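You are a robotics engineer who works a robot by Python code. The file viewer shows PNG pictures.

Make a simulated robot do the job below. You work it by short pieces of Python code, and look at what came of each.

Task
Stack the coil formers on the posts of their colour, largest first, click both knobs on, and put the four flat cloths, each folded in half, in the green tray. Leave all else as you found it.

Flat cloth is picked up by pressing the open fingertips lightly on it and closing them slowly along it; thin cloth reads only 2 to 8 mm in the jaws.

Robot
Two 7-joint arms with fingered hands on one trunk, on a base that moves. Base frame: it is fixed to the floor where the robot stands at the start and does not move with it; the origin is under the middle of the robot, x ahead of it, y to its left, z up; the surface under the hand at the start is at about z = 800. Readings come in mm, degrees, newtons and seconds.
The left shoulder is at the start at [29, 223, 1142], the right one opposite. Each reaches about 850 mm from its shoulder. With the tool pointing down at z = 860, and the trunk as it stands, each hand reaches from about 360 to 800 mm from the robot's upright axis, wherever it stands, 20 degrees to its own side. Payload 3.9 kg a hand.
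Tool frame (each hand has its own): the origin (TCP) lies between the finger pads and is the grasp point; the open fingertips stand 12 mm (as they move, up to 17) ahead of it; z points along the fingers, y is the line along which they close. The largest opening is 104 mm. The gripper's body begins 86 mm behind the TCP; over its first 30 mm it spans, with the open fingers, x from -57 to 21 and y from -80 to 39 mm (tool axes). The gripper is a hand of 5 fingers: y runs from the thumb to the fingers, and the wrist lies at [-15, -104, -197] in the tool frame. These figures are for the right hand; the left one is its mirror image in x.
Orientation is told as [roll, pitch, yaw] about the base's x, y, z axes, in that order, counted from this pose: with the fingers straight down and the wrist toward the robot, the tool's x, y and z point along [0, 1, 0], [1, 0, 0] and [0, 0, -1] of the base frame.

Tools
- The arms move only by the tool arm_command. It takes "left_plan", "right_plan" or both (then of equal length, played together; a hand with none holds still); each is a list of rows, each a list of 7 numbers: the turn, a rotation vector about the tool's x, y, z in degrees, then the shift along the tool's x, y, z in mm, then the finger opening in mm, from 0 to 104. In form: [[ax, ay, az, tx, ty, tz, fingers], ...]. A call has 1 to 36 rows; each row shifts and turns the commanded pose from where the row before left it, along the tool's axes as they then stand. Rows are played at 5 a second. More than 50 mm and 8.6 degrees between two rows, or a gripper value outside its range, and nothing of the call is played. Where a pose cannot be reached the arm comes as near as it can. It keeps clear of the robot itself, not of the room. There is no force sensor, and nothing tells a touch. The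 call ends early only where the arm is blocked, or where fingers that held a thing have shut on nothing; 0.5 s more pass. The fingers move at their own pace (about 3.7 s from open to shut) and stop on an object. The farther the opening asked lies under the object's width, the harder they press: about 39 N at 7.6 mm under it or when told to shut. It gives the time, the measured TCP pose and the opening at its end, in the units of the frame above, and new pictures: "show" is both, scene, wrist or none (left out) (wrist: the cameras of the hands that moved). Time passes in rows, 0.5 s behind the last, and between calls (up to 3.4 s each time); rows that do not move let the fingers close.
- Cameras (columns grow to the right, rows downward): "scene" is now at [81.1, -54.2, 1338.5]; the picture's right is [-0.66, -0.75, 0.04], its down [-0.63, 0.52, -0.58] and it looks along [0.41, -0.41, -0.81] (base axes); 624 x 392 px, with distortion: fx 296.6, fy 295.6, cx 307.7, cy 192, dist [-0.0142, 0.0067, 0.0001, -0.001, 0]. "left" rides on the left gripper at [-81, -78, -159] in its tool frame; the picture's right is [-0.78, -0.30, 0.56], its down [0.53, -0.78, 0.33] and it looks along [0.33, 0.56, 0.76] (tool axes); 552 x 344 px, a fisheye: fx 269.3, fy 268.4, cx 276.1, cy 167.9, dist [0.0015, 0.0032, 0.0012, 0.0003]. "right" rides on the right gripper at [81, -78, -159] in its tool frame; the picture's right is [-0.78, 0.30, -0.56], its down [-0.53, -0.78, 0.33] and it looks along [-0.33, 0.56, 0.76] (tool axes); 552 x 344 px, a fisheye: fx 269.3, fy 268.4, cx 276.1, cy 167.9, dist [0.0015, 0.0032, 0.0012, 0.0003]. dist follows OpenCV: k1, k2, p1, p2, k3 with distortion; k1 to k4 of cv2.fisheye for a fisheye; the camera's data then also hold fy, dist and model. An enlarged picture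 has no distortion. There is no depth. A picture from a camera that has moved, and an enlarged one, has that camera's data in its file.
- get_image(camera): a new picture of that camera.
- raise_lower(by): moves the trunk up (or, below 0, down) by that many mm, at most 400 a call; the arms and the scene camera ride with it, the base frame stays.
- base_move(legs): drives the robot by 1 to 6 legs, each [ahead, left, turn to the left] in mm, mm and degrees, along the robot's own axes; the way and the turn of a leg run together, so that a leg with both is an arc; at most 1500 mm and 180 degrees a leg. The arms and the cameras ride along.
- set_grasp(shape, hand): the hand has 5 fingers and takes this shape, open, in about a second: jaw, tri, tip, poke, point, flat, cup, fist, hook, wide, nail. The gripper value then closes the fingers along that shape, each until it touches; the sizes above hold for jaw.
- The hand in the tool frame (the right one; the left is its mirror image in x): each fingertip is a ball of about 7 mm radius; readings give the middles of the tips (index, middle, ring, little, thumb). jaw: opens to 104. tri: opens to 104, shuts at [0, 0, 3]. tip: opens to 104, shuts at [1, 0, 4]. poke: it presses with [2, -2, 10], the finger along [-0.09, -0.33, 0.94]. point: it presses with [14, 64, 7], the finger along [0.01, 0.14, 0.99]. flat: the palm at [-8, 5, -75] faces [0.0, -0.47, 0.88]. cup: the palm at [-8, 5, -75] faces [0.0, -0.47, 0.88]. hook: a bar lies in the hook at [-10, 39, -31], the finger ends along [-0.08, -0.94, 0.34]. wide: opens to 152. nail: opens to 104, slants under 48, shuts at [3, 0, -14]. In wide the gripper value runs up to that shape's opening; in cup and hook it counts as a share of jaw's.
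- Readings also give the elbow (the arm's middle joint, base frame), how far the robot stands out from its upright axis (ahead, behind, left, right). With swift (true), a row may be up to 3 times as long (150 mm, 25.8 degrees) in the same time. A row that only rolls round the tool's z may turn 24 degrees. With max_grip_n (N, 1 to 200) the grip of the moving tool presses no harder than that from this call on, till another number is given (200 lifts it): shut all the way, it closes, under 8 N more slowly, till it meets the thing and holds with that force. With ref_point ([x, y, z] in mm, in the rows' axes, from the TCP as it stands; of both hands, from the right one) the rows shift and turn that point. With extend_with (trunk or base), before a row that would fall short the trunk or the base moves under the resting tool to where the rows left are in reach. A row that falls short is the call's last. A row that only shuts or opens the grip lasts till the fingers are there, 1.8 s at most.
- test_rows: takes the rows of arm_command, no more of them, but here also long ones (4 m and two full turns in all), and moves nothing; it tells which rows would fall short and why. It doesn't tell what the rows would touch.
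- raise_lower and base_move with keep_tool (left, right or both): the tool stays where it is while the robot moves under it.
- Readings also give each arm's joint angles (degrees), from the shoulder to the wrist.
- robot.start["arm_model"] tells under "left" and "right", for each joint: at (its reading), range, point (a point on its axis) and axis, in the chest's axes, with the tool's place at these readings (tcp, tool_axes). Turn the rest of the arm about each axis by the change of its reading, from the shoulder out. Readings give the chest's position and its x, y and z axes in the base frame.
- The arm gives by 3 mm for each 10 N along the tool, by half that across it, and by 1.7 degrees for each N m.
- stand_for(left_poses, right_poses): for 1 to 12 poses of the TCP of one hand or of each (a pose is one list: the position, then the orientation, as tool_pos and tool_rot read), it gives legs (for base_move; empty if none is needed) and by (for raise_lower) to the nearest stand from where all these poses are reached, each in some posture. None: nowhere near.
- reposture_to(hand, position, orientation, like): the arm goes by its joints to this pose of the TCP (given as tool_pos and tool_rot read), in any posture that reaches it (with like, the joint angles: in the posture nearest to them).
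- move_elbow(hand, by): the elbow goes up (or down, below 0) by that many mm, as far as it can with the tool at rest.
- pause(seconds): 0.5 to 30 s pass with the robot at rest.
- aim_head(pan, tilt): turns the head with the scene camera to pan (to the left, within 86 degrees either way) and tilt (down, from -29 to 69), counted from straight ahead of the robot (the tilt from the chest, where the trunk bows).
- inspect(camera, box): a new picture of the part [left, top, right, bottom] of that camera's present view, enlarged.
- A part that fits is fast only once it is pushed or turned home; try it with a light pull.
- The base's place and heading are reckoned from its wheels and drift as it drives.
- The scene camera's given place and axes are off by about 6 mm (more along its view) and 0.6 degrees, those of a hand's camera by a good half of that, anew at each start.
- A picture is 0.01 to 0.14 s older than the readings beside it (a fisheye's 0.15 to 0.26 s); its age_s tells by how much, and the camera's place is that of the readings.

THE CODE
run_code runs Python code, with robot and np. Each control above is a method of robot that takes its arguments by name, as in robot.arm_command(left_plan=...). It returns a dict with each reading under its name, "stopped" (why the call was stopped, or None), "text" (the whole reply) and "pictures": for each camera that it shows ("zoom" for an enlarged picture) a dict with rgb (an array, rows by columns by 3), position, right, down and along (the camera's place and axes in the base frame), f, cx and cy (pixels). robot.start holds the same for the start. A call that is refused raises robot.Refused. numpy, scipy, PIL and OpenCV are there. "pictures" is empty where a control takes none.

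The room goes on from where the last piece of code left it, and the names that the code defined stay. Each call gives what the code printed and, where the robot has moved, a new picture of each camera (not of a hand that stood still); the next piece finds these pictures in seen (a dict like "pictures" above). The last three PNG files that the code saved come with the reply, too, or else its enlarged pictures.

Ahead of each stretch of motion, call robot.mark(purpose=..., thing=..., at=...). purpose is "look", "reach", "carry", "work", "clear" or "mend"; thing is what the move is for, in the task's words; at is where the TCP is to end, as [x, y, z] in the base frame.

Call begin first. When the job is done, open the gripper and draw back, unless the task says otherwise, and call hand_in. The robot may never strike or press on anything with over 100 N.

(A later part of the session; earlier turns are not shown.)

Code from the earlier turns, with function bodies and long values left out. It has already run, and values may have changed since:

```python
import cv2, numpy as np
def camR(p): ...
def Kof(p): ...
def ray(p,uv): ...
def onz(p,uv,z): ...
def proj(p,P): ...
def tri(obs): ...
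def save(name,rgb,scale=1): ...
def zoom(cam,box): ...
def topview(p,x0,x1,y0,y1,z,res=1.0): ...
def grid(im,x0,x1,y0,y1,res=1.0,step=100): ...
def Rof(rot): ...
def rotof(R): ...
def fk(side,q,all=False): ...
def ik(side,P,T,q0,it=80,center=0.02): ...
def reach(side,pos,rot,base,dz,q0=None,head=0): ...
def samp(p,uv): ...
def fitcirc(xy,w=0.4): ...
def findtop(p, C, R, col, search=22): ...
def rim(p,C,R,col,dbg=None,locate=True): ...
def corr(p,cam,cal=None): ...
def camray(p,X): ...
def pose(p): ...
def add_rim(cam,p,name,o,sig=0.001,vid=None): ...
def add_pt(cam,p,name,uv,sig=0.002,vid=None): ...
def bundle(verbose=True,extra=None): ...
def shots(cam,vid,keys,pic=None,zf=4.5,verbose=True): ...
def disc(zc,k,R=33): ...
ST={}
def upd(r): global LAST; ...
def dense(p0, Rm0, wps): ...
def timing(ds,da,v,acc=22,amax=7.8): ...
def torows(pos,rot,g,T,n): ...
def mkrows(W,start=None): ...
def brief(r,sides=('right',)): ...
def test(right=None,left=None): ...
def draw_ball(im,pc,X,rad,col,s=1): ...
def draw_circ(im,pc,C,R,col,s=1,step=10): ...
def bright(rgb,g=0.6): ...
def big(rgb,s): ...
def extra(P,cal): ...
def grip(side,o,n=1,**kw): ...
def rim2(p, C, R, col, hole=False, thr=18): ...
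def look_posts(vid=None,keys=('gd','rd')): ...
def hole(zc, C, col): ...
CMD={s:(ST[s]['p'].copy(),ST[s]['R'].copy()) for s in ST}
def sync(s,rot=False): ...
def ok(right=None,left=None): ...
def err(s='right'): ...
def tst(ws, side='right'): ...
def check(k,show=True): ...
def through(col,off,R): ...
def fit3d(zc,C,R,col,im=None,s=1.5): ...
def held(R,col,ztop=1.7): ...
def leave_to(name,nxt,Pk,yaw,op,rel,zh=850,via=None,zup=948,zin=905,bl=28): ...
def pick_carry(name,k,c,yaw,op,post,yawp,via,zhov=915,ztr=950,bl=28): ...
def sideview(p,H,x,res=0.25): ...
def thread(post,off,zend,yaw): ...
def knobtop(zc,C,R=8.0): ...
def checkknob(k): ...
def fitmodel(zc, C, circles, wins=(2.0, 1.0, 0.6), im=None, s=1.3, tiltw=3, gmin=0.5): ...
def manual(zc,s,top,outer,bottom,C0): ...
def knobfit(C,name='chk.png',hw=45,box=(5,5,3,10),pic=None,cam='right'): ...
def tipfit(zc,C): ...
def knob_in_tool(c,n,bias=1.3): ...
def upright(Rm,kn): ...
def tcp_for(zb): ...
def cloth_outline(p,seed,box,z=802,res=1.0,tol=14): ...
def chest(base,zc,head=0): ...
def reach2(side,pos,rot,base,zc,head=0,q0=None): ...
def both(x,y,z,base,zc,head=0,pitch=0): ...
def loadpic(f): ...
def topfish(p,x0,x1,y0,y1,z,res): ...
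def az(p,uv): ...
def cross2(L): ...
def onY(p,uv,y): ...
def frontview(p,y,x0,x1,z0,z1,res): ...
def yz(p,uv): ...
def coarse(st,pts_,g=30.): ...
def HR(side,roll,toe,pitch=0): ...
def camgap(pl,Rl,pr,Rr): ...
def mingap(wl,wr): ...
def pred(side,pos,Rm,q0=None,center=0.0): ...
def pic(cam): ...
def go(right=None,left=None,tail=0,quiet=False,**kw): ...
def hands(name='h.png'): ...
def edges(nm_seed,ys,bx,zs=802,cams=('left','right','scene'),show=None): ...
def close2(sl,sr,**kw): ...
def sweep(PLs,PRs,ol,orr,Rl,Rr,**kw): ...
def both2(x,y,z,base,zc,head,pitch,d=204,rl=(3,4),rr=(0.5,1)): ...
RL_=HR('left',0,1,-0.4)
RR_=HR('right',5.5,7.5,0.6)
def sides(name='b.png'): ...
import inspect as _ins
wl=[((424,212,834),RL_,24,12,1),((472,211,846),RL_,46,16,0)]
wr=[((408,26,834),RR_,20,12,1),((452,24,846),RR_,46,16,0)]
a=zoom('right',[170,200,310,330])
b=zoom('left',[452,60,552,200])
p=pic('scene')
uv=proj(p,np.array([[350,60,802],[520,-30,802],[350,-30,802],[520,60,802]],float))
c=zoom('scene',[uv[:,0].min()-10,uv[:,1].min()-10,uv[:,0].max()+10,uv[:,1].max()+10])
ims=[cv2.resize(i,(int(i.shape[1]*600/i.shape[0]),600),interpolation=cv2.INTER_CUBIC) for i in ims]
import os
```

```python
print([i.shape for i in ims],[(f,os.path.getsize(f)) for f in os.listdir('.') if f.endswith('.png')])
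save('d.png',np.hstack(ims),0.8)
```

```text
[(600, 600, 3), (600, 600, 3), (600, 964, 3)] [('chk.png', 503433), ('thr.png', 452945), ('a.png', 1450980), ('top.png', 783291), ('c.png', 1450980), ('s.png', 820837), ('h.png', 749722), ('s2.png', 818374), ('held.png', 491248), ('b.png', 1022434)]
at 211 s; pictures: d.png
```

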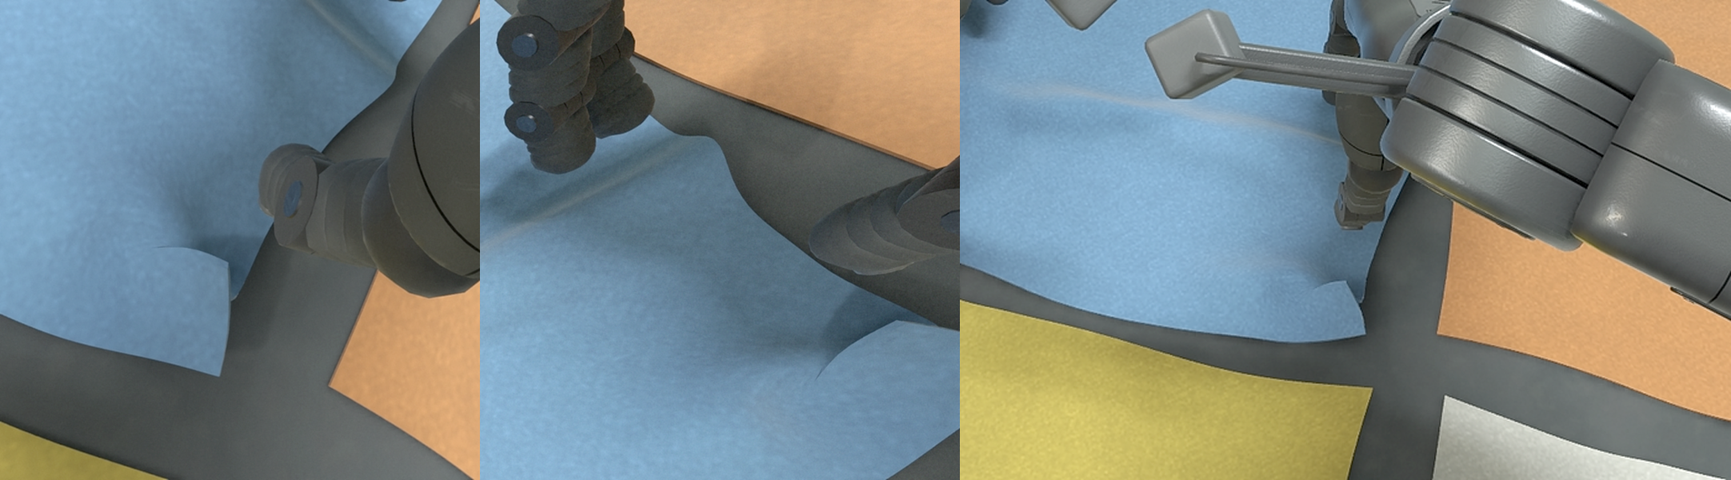

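View /workdir/runs/start0/c.png

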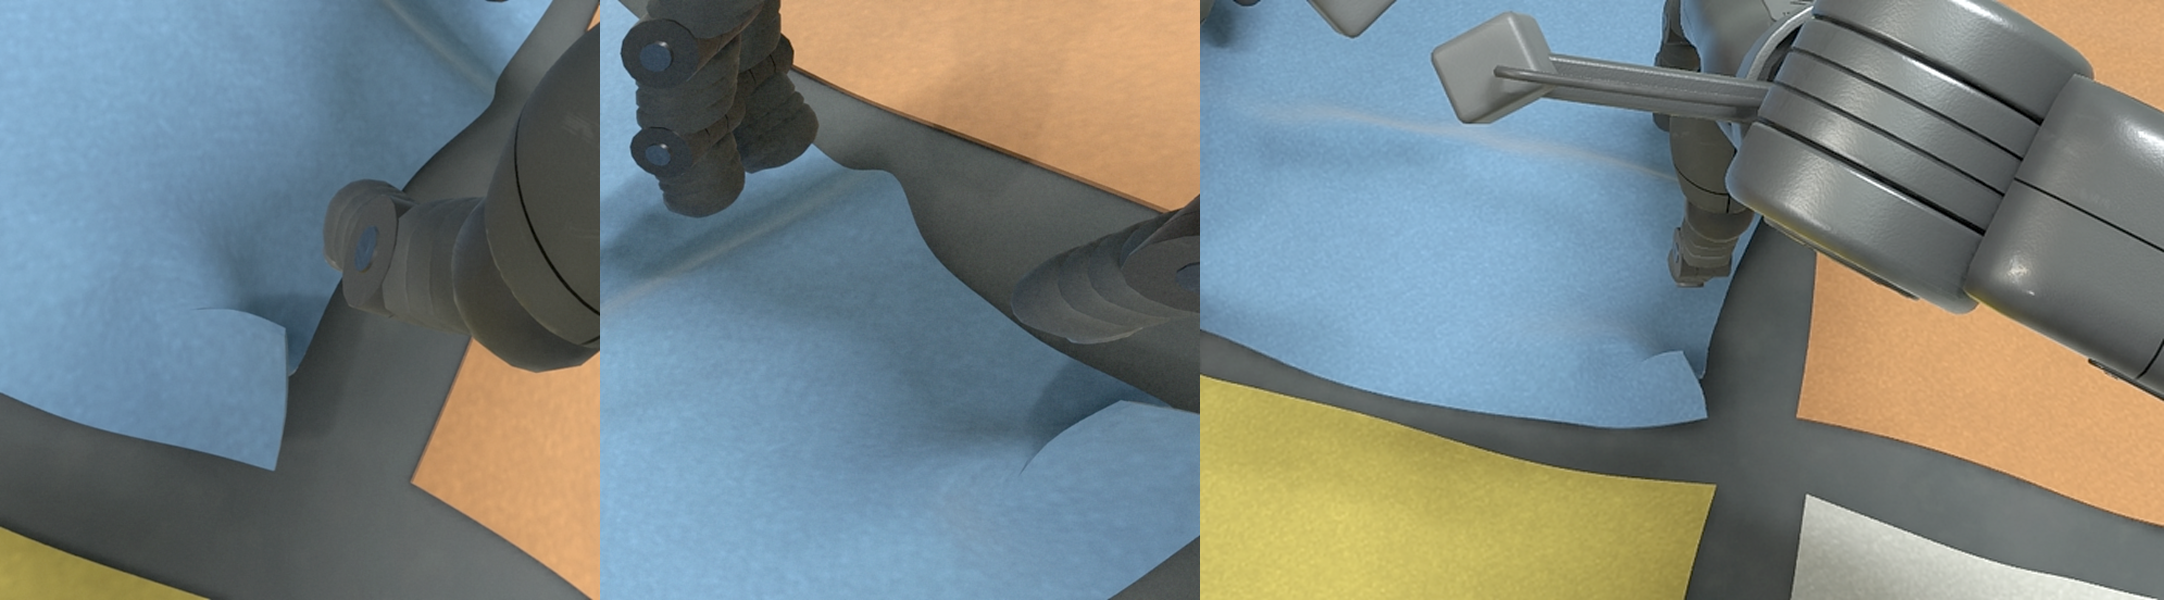

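```python
RL_=HR('left',0,7,0.0);RR_=HR('right',3,1,0.3)
pl=np.array([509,209.5,810.5]);pr=np.array([480,17,810.5])
print(rotof(RL_),rotof(RR_),camgap(pl,RL_,pr,RR_))
wl=[((507,209.5,830),RL_,62,14,1),(pl,RL_,62,7,0)]
wr=[((479,17,830),RR_,62,14,1),(pr,RR_,62,7,0)]
print(ok(left=wl,right=wr),mingap(wl,wr))
```

```text
[ 0.  0. -7.] [3.  0.2 1. ] 48.963129022270536
True 48.52459392270097
at 211 s; pictures: scene
```

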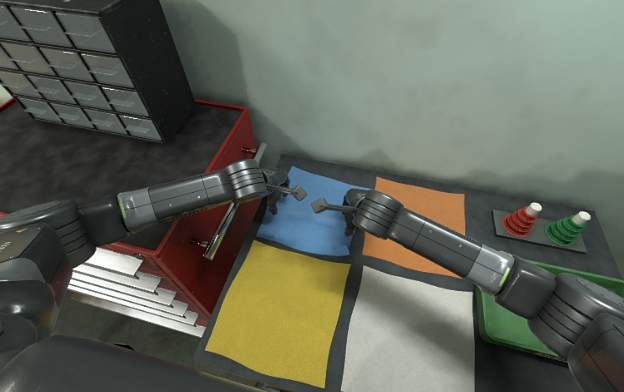

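```python
robot.mark(purpose='reach',thing='blue cloth',at=[480,17,811])
go(left=wl,right=wr,max_grip_n=30)
edges(None,None,(350,670,-40,290))
sides()
```

```text
right err [ 1.  -0.3  1.9] left err [ 0.1 -0.3  1.6] rows 6 t 212.3 stopped: None
  right [481.0, 16.7, 812.4] [3.3, -0.4, 1.2] open 60.7 q [48.3, 12.7, -78.8, 79.2, 15.1, -66.2, 74.4] elbow [235.0, -276.0, 1057.0] 
   tips [[8.7, 38.0, 4.2], [-8.9, 36.5, 2.9], [-25.7, -7.5, -55.5], [-36.5, -8.7, -62.6], [0.0, -39.2, 2.2]]
  left [509.1, 209.2, 812.1] [-0.1, -0.2, -6.9] open 60.7 q [43.5, 40.1, -67.6, 85.3, 29.3, -49.1, 47.8] elbow [177.0, 419.0, 1085.0] 
   tips [[-8.3, 36.8, 4.0], [8.9, 36.9, 3.0], [24.0, -7.2, -55.1], [37.8, -8.0, -61.1], [0.0, -39.6, 2.8]]
  !! ["left joints allow a turn about the tool's z of: [30.0, -130.0]", "right joints allow a turn about the tool's z of: [70.0, -50.0]"]
at 212 s; pictures: scene, right, left, a.png, b.png
```

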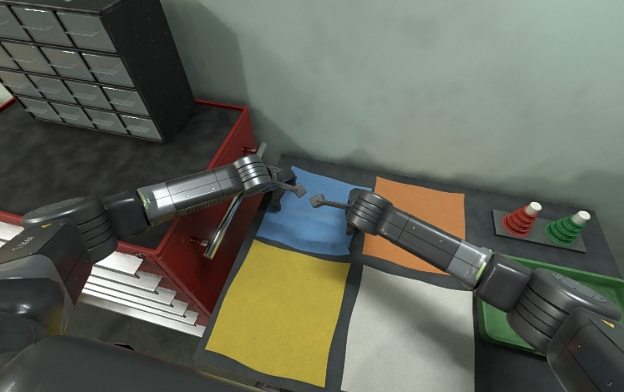

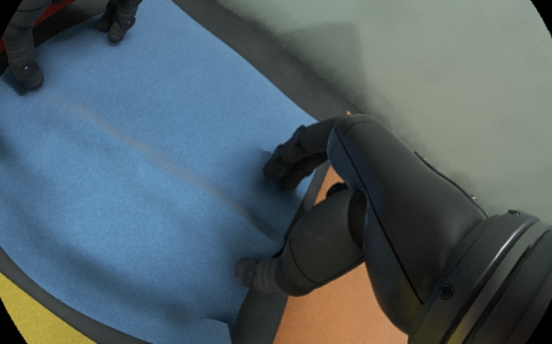

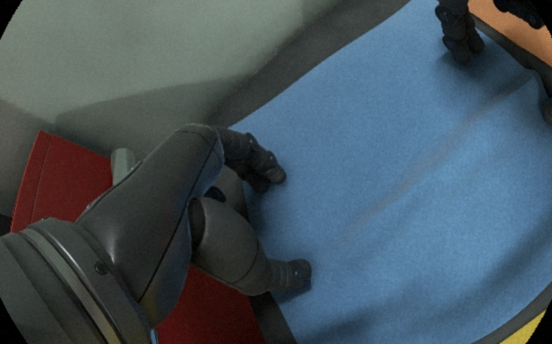

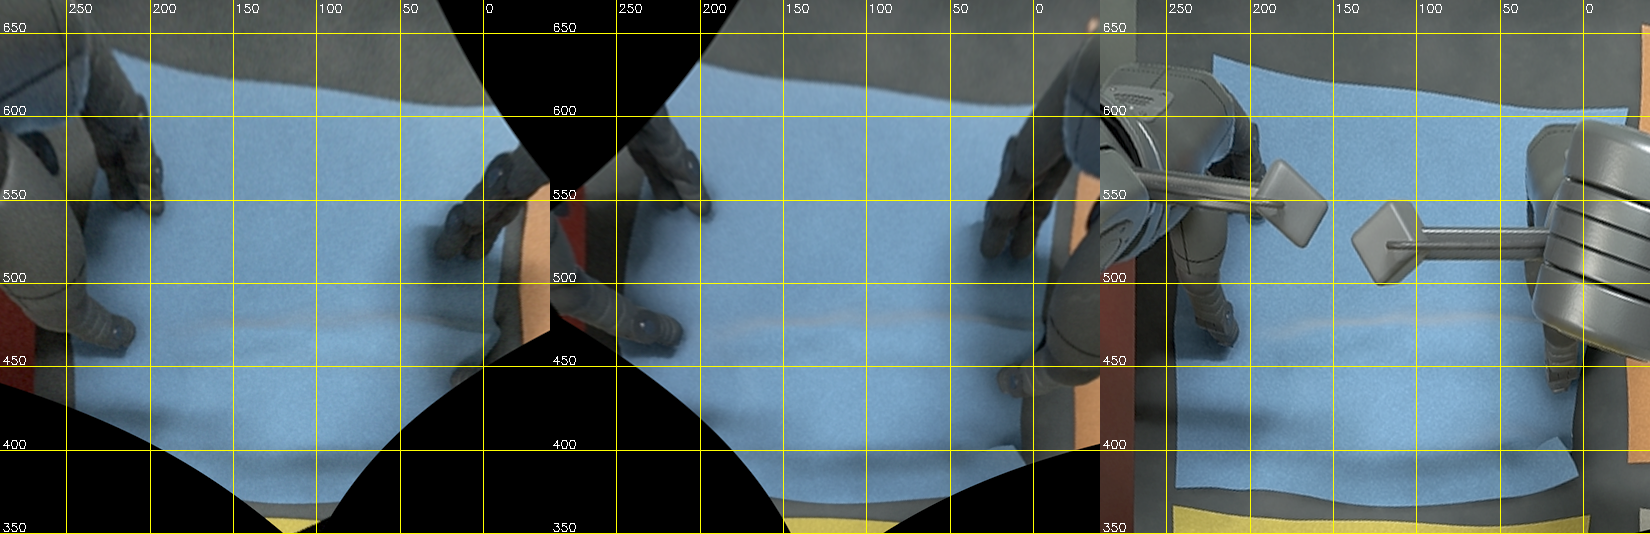

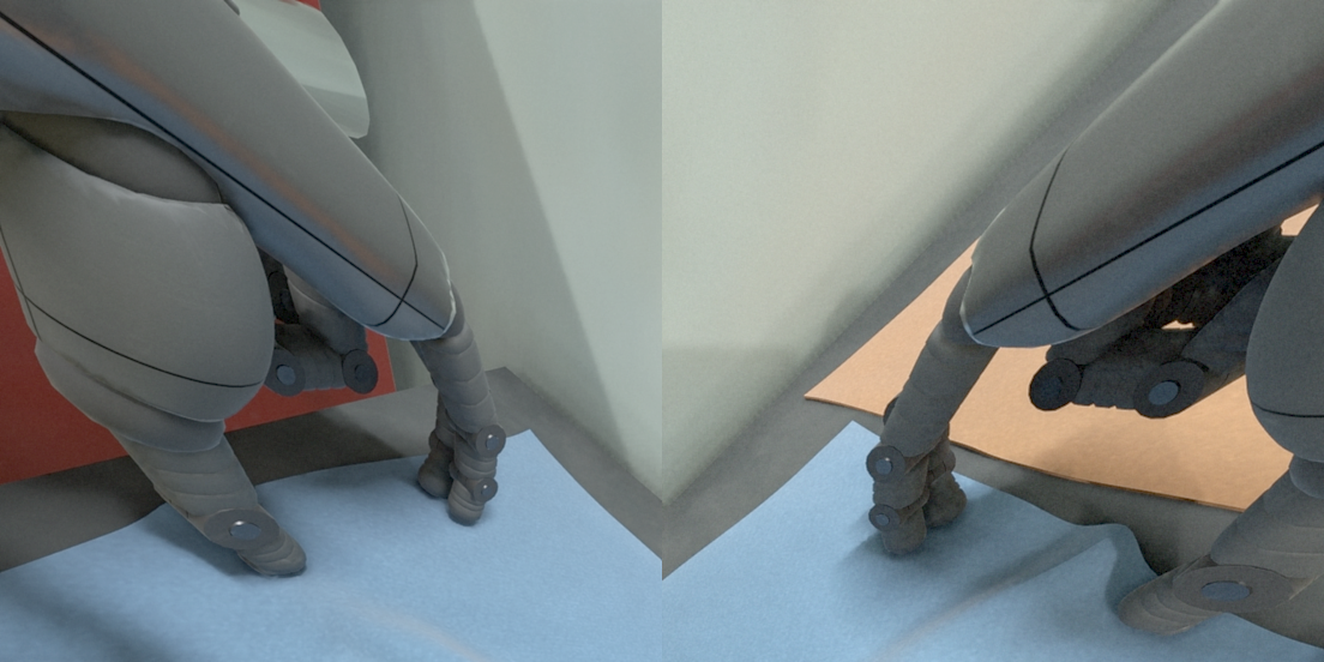

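```python
robot.mark(purpose='work',thing='blue cloth',at=[480,17,812])
seq=[58,54,50,46,42,38,34,30,26]
close2(seq,seq)
edges(None,None,(350,670,-40,290))
sides()
```

```text
t 217.3 stopped: stopped in row 7 (left hand): the held thing left the tool; the commanded pose is now the measured one
  left [511.7, 209.3, 813.4] [-0.2, -0.3, -6.9] open 38.4 q [43.7, 40.2, -67.4, 85.4, 29.5, -49.1, 47.7] elbow [178.0, 420.0, 1086.0] 
   tips [[-9.5, 32.0, 4.8], [8.0, 25.5, 3.7], [24.0, -7.2, -55.1], [36.1, -8.6, -61.6], [-0.3, -27.3, 3.3]]
  right [482.2, 16.6, 811.1] [3.2, 0.0, 1.1] open 16.0 q [48.4, 12.6, -78.7, 79.0, 15.4, -66.3, 74.2] elbow [235.0, -276.0, 1058.0] 
   tips [[7.7, 13.8, 2.8], [-8.9, 10.9, 2.5], [-25.8, -6.1, -63.0], [-36.8, -6.6, -69.2], [0.8, -7.6, -0.3]]
  !! ["left joints allow a turn about the tool's z of: [30.0, -130.0]", "right joints allow a turn about the tool's z of: [70.0, -50.0]", 'stopped in row 7 (left hand): the held thing left the tool; the commanded pose is now the measured one']
err [ 2.7 -0.2  2.9] [ 2.2 -0.4  0.6]
at 218 s; pictures: scene, right, left, a.png, b.png
```

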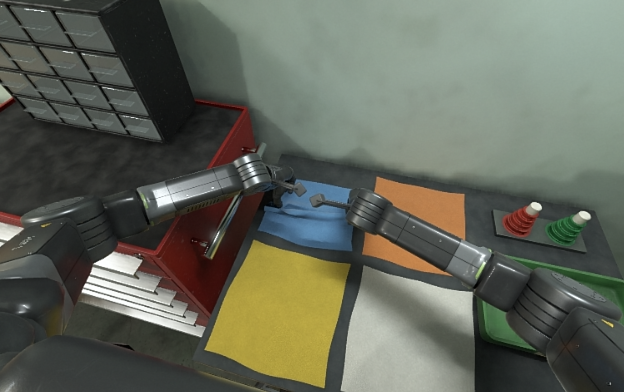

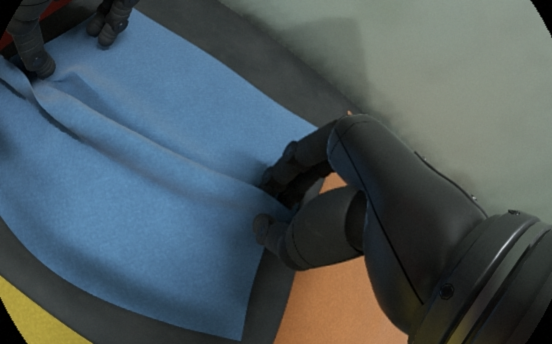

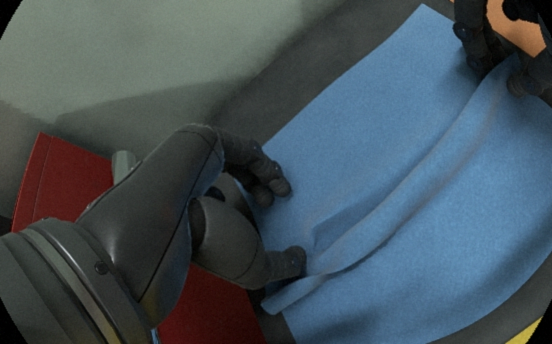

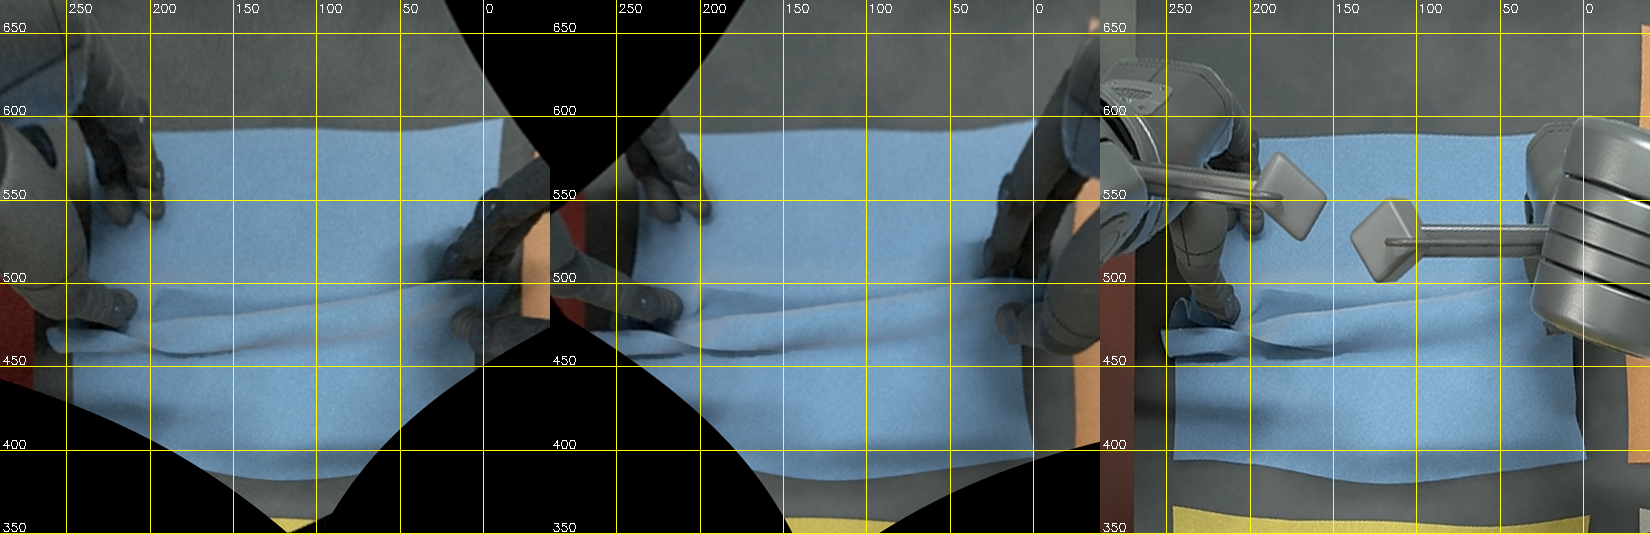

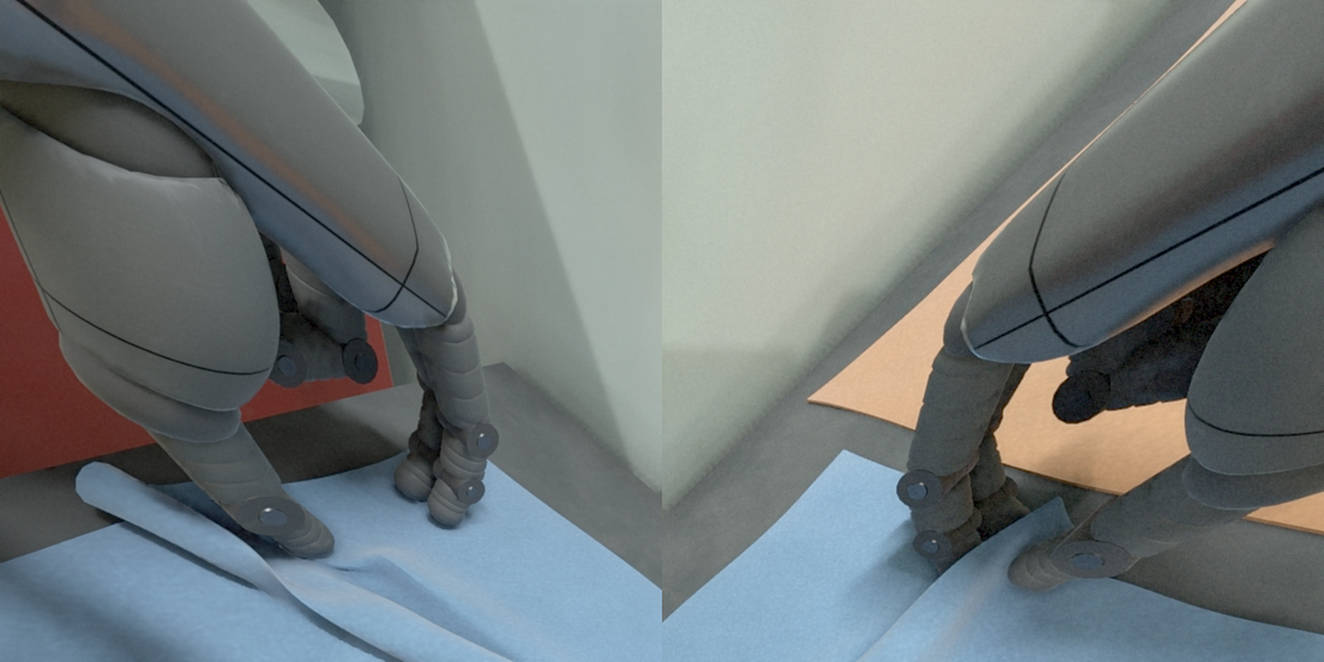

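```python
CMD['left']=(ST['left']['p'].copy(),ST['left']['R'].copy());CMD['right']=(ST['right']['p'].copy(),ST['right']['R'].copy())
a=zoom('right',[215,130,345,260]);b=zoom('left',[462,10,552,120]);c=zoom('left',[240,180,380,330])
ims=[bright(x['rgb'],.65) for x in(a,b,c)]
ims=[cv2.resize(i,(int(i.shape[1]*620/i.shape[0]),620),interpolation=cv2.INTER_CUBIC) for i in ims]
save('c.png',np.hstack(ims))
p=pic('scene');uv=proj(p,np.array([[370,280,802],[620,-30,802],[370,-30,802],[620,280,802]],float))
z=zoom('scene',[uv[:,0].min(),uv[:,1].min(),uv[:,0].max(),uv[:,1].max()]);save('d.png',bright(z['rgb'],.8),1.5)
```

```text
at 218 s; pictures: c.png, d.png
```

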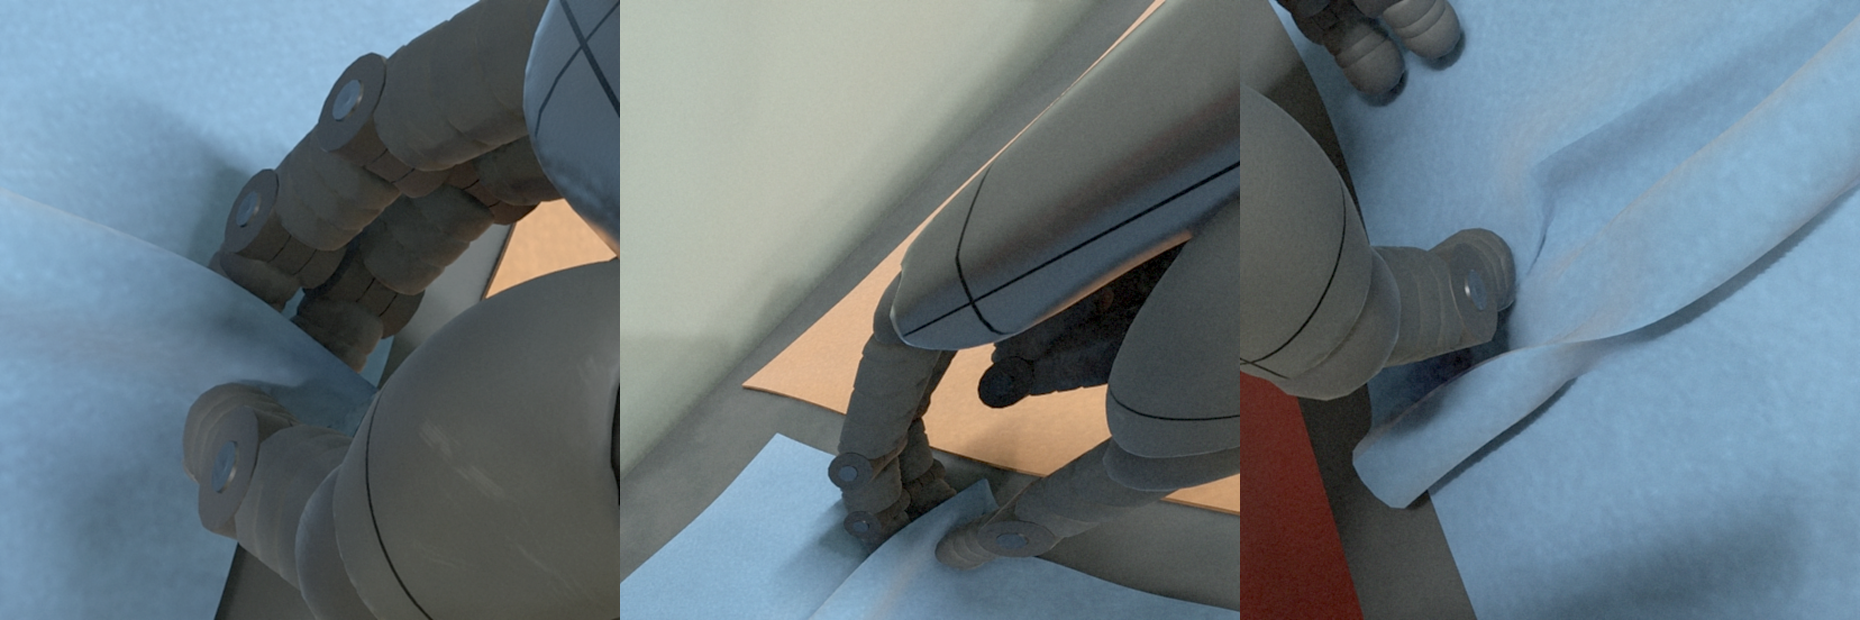

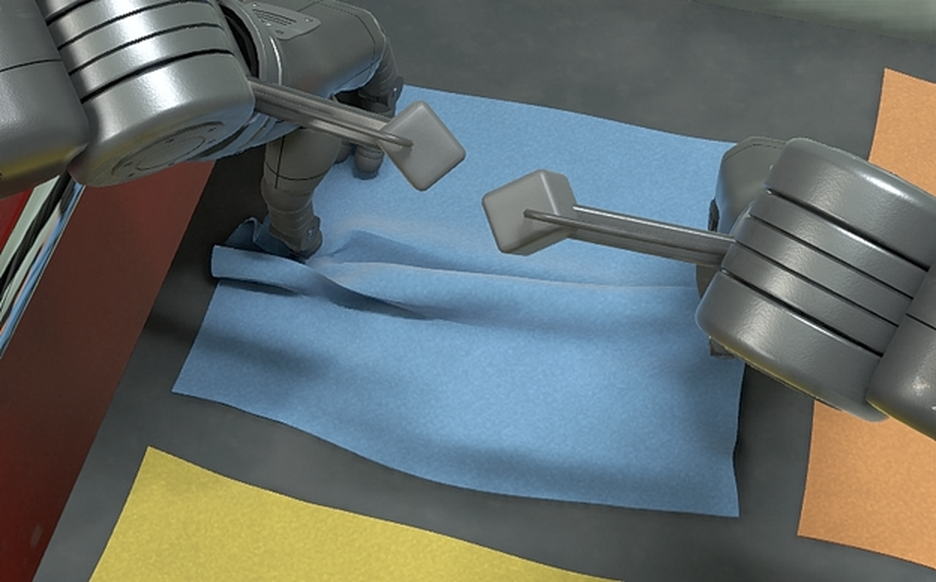

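```python
robot.mark(purpose='mend',thing='blue cloth',at=[485,211,845])
pr=CMD['right'][0].copy()
RL_=HR('left',0,5,0.0)
PL=[(511,209.5,819),(507,210,831),(498,211,841),(488,211,845),(485,211,845)]
PR=[pr+[0,0,d] for d in(0.2,0.4,0.6,0.8,1.0)]
print([round(camgap(np.array(a),RL_,b,RR_)) for a,b in zip(PL,PR)])
print([round(camgap(np.array(a),HR('left',0,7,0),b,RR_)) for a,b in zip(PL,PR)])
```

```text
[47, 48, 51, 52, 52]
[49, 50, 53, 55, 55]
at 218 s; pictures: none, as the robot has not moved
```

```python
RL_=HR('left',0,7,0.0)
sweep(PL,PR,[40,43,46,46,46],[10,4,0,0,0],RL_,CMD['right'][1],max_grip_n=15)
edges(None,None,(350,670,-40,290))
sides()
z=zoom('scene',[uv[:,0].min(),uv[:,1].min(),uv[:,0].max(),uv[:,1].max()]);save('d.png',bright(z['rgb'],.8),1.5)
```

```text
t 219.4 stopped: None
  left [483.7, 211.7, 842.8] [0.2, 0.1, -6.8] open 46.2 q [42.9, 45.0, -66.2, 96.0, 29.1, -55.2, 50.3] elbow [163.0, 441.0, 1096.0] 
   tips [[-9.3, 29.7, 3.7], [7.9, 30.1, 3.7], [24.0, -7.2, -55.1], [36.1, -8.6, -61.6], [0.5, -30.9, 2.9]]
  right [481.5, 17.1, 811.8] [3.1, 0.1, 1.2] open 8.2 q [48.4, 12.6, -78.7, 79.2, 15.5, -66.5, 74.1] elbow [236.0, -276.0, 1058.0] 
   tips [[7.5, 10.3, 2.8], [-9.2, 9.3, 3.3], [-25.6, -4.1, -65.4], [-36.7, -6.3, -69.8], [0.1, -5.2, 1.2]]
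  !! ["left joints allow a turn about the tool's z of: [140.0, -160.0]", "right joints allow a turn about the tool's z of: [70.0, -50.0]"]
err [-1.3  0.7 -2.2] [-0.7  0.5 -0.3]
at 219 s; pictures: scene, right, left, a.png, b.png, d.png
```

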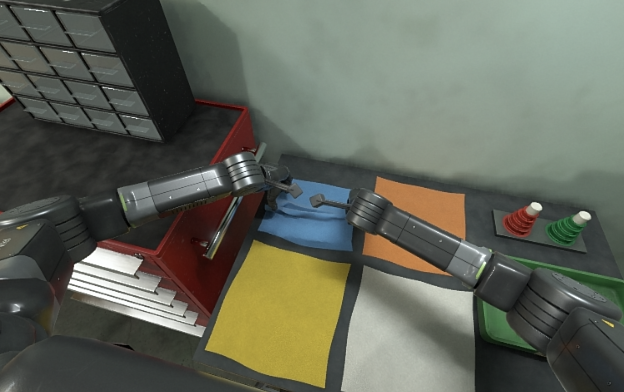

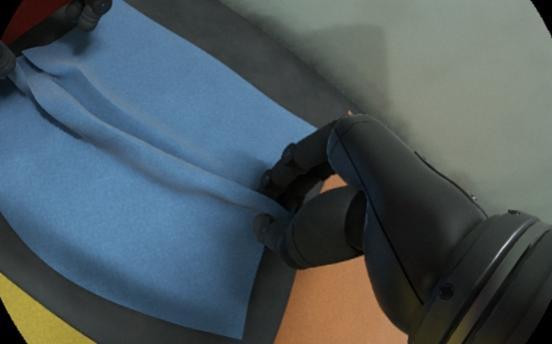

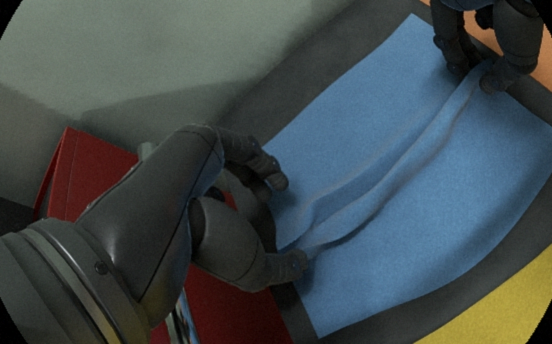

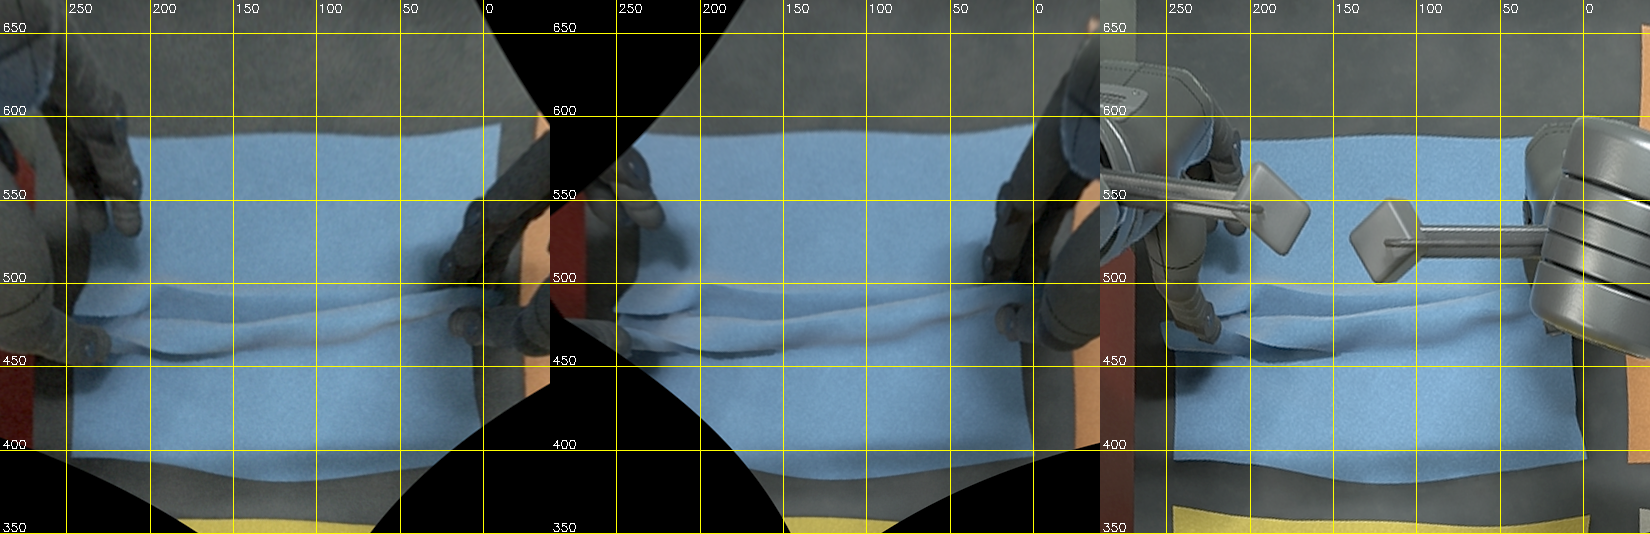

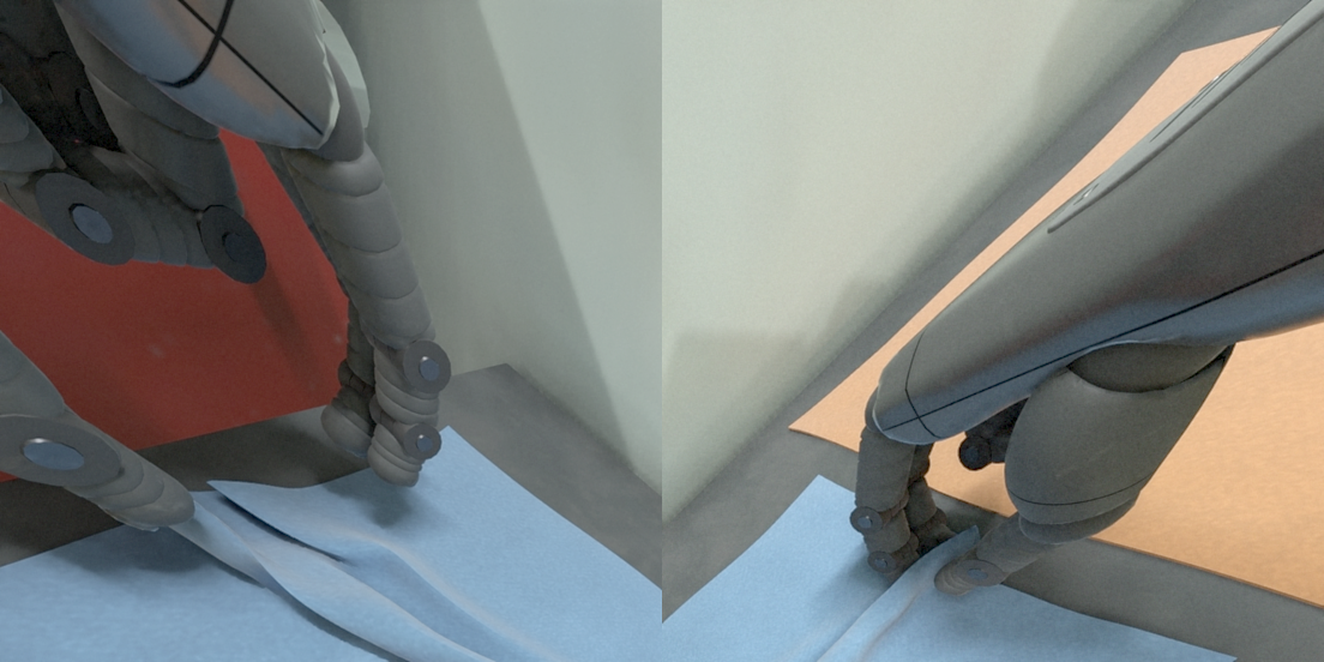

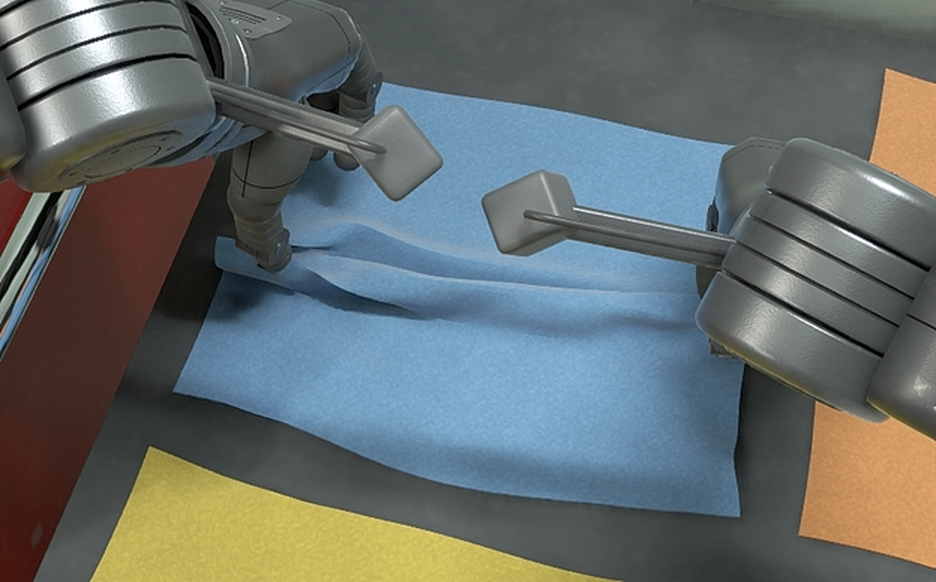

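```python
def zbox(cam,P,m=3):
    p=pic(cam);uv=proj(p,np.array(P,float));H,W=np.asarray(p['rgb']).shape[:2]
    return corr(zoom(cam,[max(uv[:,0].min()-m,0),max(uv[:,1].min()-m,0),min(uv[:,0].max()+m,W),min(uv[:,1].max()+m,H)]),cam)
def hp(im,s1=1.0,s2=6):
    g=cv2.cvtColor(np.asarray(im),cv2.COLOR_RGB2GRAY).astype(np.float32)
    a=cv2.GaussianBlur(g,(0,0),s1)-cv2.GaussianBlur(g,(0,0),s2)
    a/=np.sqrt(cv2.GaussianBlur(a*a,(0,0),8))+0.3
    return a
def hmap(bx,cams=('left','right'),z0=798,z1=840,res=0.4,win=7,dz=1.0,off=range(-5,6)):
    C=[[x,y,z] for x in bx[:2] for y in bx[2:] for z in(z0,z1)]
    ps=[zbox(c,C) for c in cams]
    base=np.array(ps[1]['position'])-np.array(ps[0]['position'])
    zs=np.arange(z0,z1,dz);best=None
    W=[[hp(topview(p,*bx,z,res)) for p in ps] for z in zs]
    # epipolar offset search
    e=np.array([-base[1],-base[0]]);e/=np.linalg.norm(e);nrm=np.array([-e[1],e[0]])
    out=[]
    for o in off:
        M=np.float32([[1,0,o*nrm[0]],[0,1,o*nrm[1]]])
        S=np.array([cv2.GaussianBlur(a*cv2.warpAffine(b,M,a.shape[::-1]),(0,0),win) for a,b in W])
        out.append((S.max(0).mean(),o,S))
    out.sort(key=lambda t:-t[0]);S=out[0][2]
    return zs[S.argmax(0)],S.max(0),ps,out[0][1]
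def showh(Z,Q,bx,res=0.4,lo=798,hi=835,q=0.25,step=25):
    c=cv2.applyColorMap(np.clip((Z-lo)/(hi-lo)*255,0,255).astype(np.uint8),cv2.COLORMAP_TURBO)[...,::-1].copy();c[Q<q]=0
    return grid(c,*bx,res,step)
bx=(425,535,120,260)
Z,Q,ps,o=hmap(bx);print(o,Q.mean())
save('c.png',np.hstack([showh(Z,Q,bx)]+[grid(bright(topview(p,*bx,812,0.4),.7),*bx,0.4,25) for p in ps]),1.7)
```

```text
4 0.5607602
at 219 s; pictures: c.png
```

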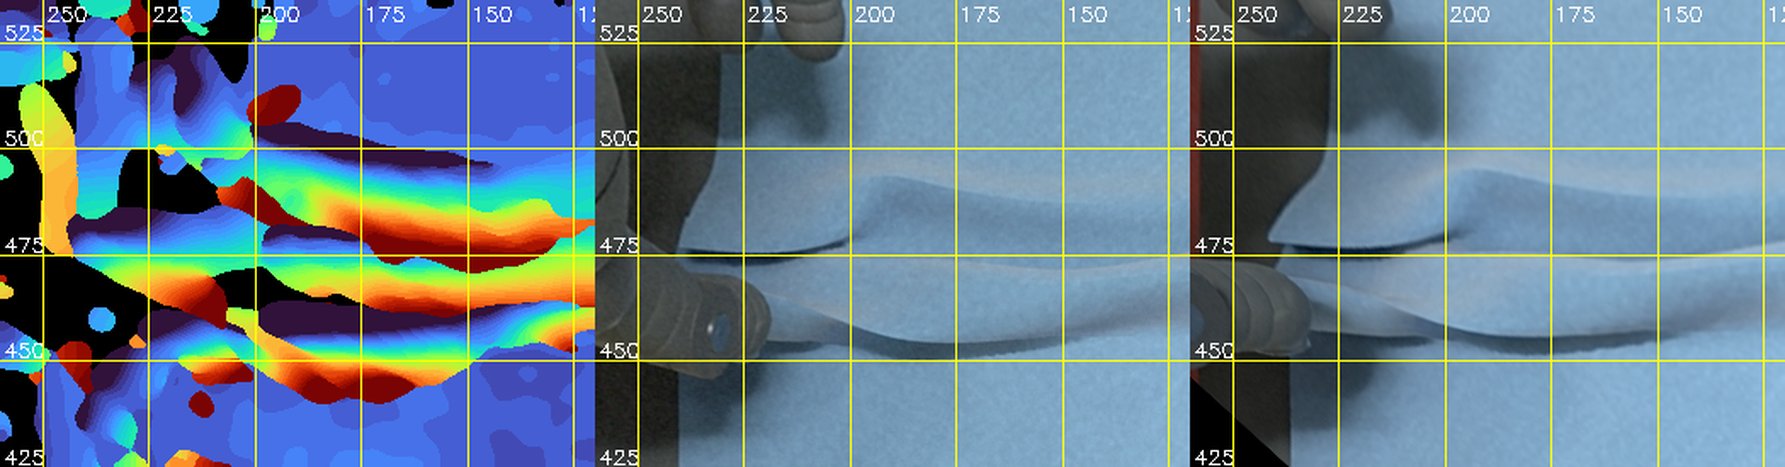

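```python
def hp(im,s1=0.8,s2=2.2):
    g=cv2.cvtColor(np.asarray(im),cv2.COLOR_RGB2GRAY).astype(np.float32)
    a=cv2.GaussianBlur(g,(0,0),s1);a=cv2.Sobel(a,cv2.CV_32F,1,0,ksize=3)   # gradient along the baseline only
    a-=cv2.GaussianBlur(a,(0,0),4)
    a/=np.sqrt(cv2.GaussianBlur(a*a,(0,0),3))+0.5
    return a
def vol(bx,cams=('left','right'),z0=795,z1=840,res=0.4,win=(12,3),dz=0.8,off=range(-6,7)):
    C=[[x,y,z] for x in bx[:2] for y in bx[2:] for z in(z0,z1)]
    ps=[zbox(c,C) for c in cams]
    base=np.array(ps[1]['position'])-np.array(ps[0]['position'])
    zs=np.arange(z0,z1,dz)
    W=[[hp(topview(p,*bx,z,res)) for p in ps] for z in zs]
    e=np.array([-base[1],-base[0]]);e/=np.linalg.norm(e);nrm=np.array([-e[1],e[0]])
    out=[]
    for o in off:
        M=np.float32([[1,0,o*nrm[0]],[0,1,o*nrm[1]]])
        S=np.array([cv2.GaussianBlur(a*cv2.warpAffine(b,M,a.shape[::-1]),(0,0),sigmaX=win[0],sigmaY=win[1]) for a,b in W])
        out.append((S.max(0).mean(),o,S))
    out.sort(key=lambda t:-t[0])
    return zs,out[0][2],out[0][1]
def sect(zs,S,bx,ys,res=0.4,k=3):
    ims=[]
    for y in ys:
        j=int((bx[3]-y)/res);s=S[::-1,::-1,j];im=np.clip(s/0.6,0,1)**2*255
        im=cv2.resize(im.astype(np.uint8),(int(s.shape[1]*res*2*k),int(s.shape[0]*(zs[1]-zs[0])*2*k)),interpolation=cv2.INTER_CUBIC);im=np.dstack([im]*3).copy()
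        for x in range(int(np.ceil(bx[0]/20)*20),int(bx[1]),20):
            u=int((x-bx[0])*2*k);cv2.line(im,(u,0),(u,im.shape[0]),(90,90,0),1);cv2.putText(im,str(x),(u+2,12),0,.4,(255,255,0))
        for z in range(800,int(zs[-1]),10):
            v=int((zs[-1]+(zs[1]-zs[0])/2-z)*2*k);cv2.line(im,(0,v),(im.shape[1],v),(90,90,0),1);cv2.putText(im,str(z),(0,v-2),0,.4,(255,255,0))
        cv2.putText(im,'y=%d'%y,(im.shape[1]-70,30),0,.6,(255,80,80),2);ims.append(im)
    return ims
zs,S,o=vol(bx);print(o)
ims=sect(zs,S,bx,[228,215,200,180,160,135])
save('c.png',np.vstack([np.hstack(ims[i:i+2]) for i in(0,2,4)]))
```

```text
4
at 219 s; pictures: c.png
```

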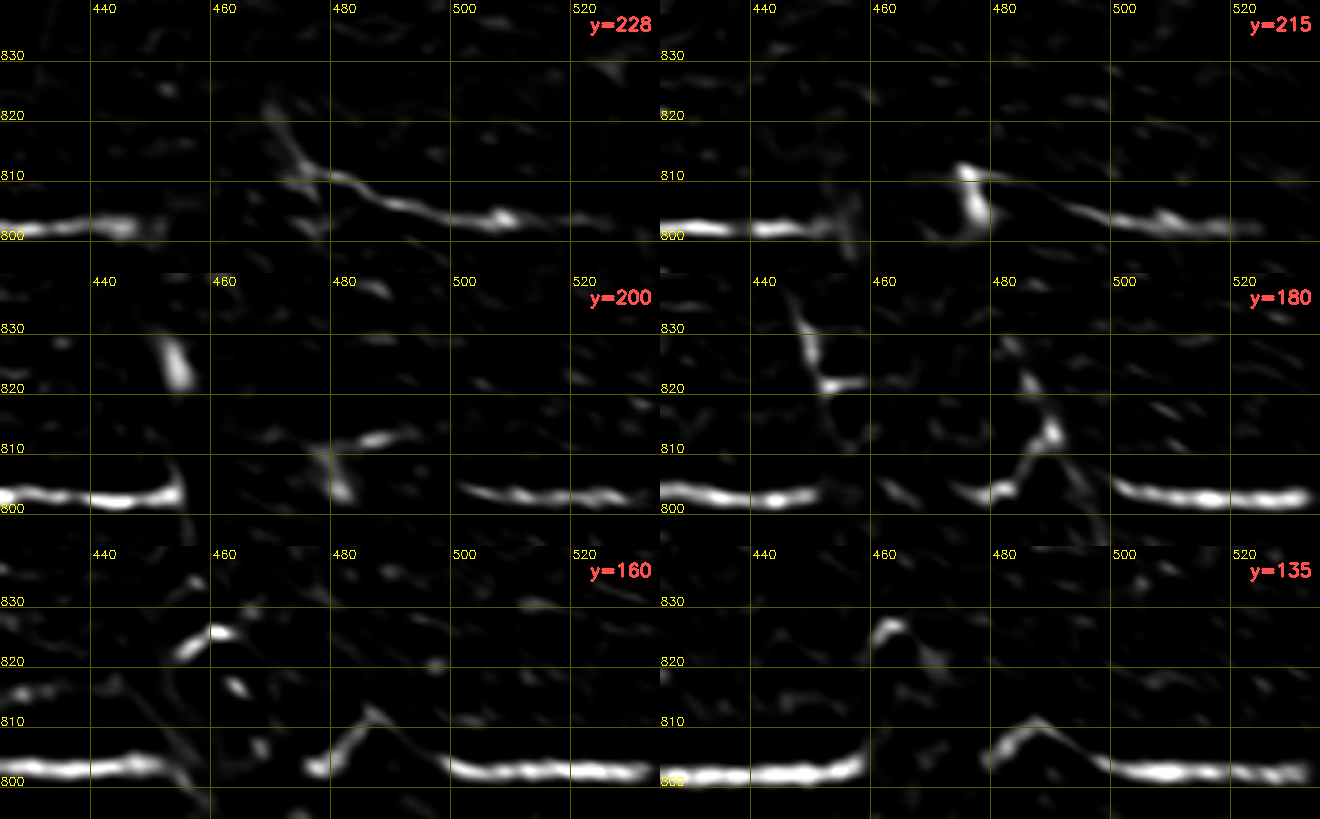

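```python
bx=(425,535,10,130)
zs,S,o=vol(bx);print(o)
ims=sect(zs,S,bx,[115,95,75,58,45,35])
save('c.png',np.vstack([np.hstack(ims[i:i+2]) for i in(0,2,4)]))
```

```text
3
at 219 s; pictures: c.png
```

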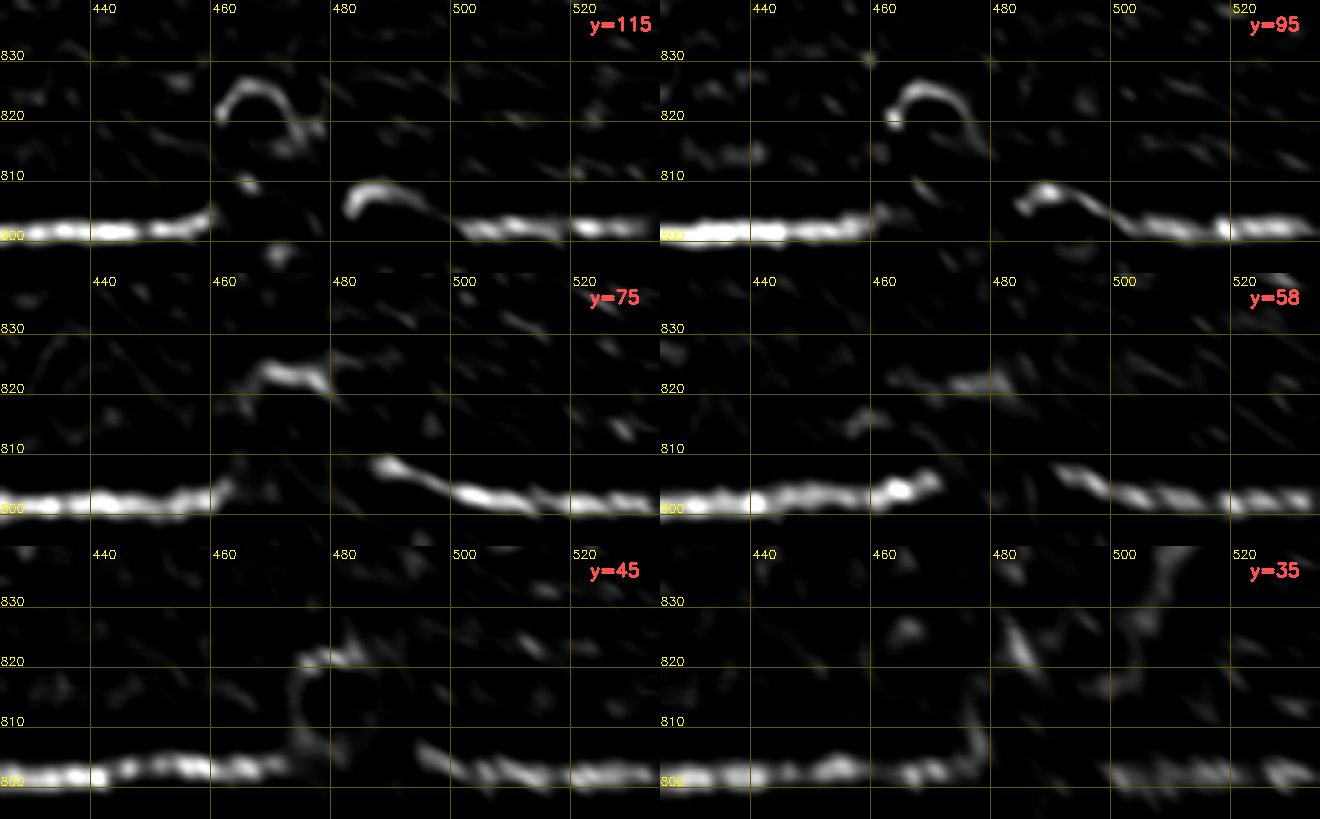

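```python
RR_=HR('right',5,1,0)
wr=[((482,17,857),RR_,0,9,0)]
print(camgap(CMD['left'][0],CMD['left'][1],np.array([482,17,843]),HR('right',4.4,1,0)),ok(right=wr))
robot.mark(purpose='mend',thing='blue cloth',at=[482,17,857])
go(right=wr,max_grip_n=15)
edges(None,None,(350,670,-40,290))
sides()
z=zoom('scene',[uv[:,0].min(),uv[:,1].min(),uv[:,0].max(),uv[:,1].max()]);save('d.png',bright(z['rgb'],.8),1.5)
```

```text
50.60603862067471 True
right err [-1.2  0.5 -1.6] rows 6 t 221.1 stopped: None
  right [480.8, 17.5, 855.4] [4.9, 0.1, 1.2] open 7.8 q [50.3, 14.8, -75.8, 86.1, 18.5, -71.2, 72.9] elbow [241.0, -289.0, 1068.0] 
   tips [[7.5, 10.3, 2.8], [-7.9, 8.6, 3.7], [-25.6, -4.1, -65.4], [-36.7, -6.3, -69.8], [1.0, -6.8, 1.2]]
  !! ["right joints allow a turn about the tool's z of: [90.0, -130.0]"]
at 221 s; pictures: scene, right, a.png, b.png, d.png
```

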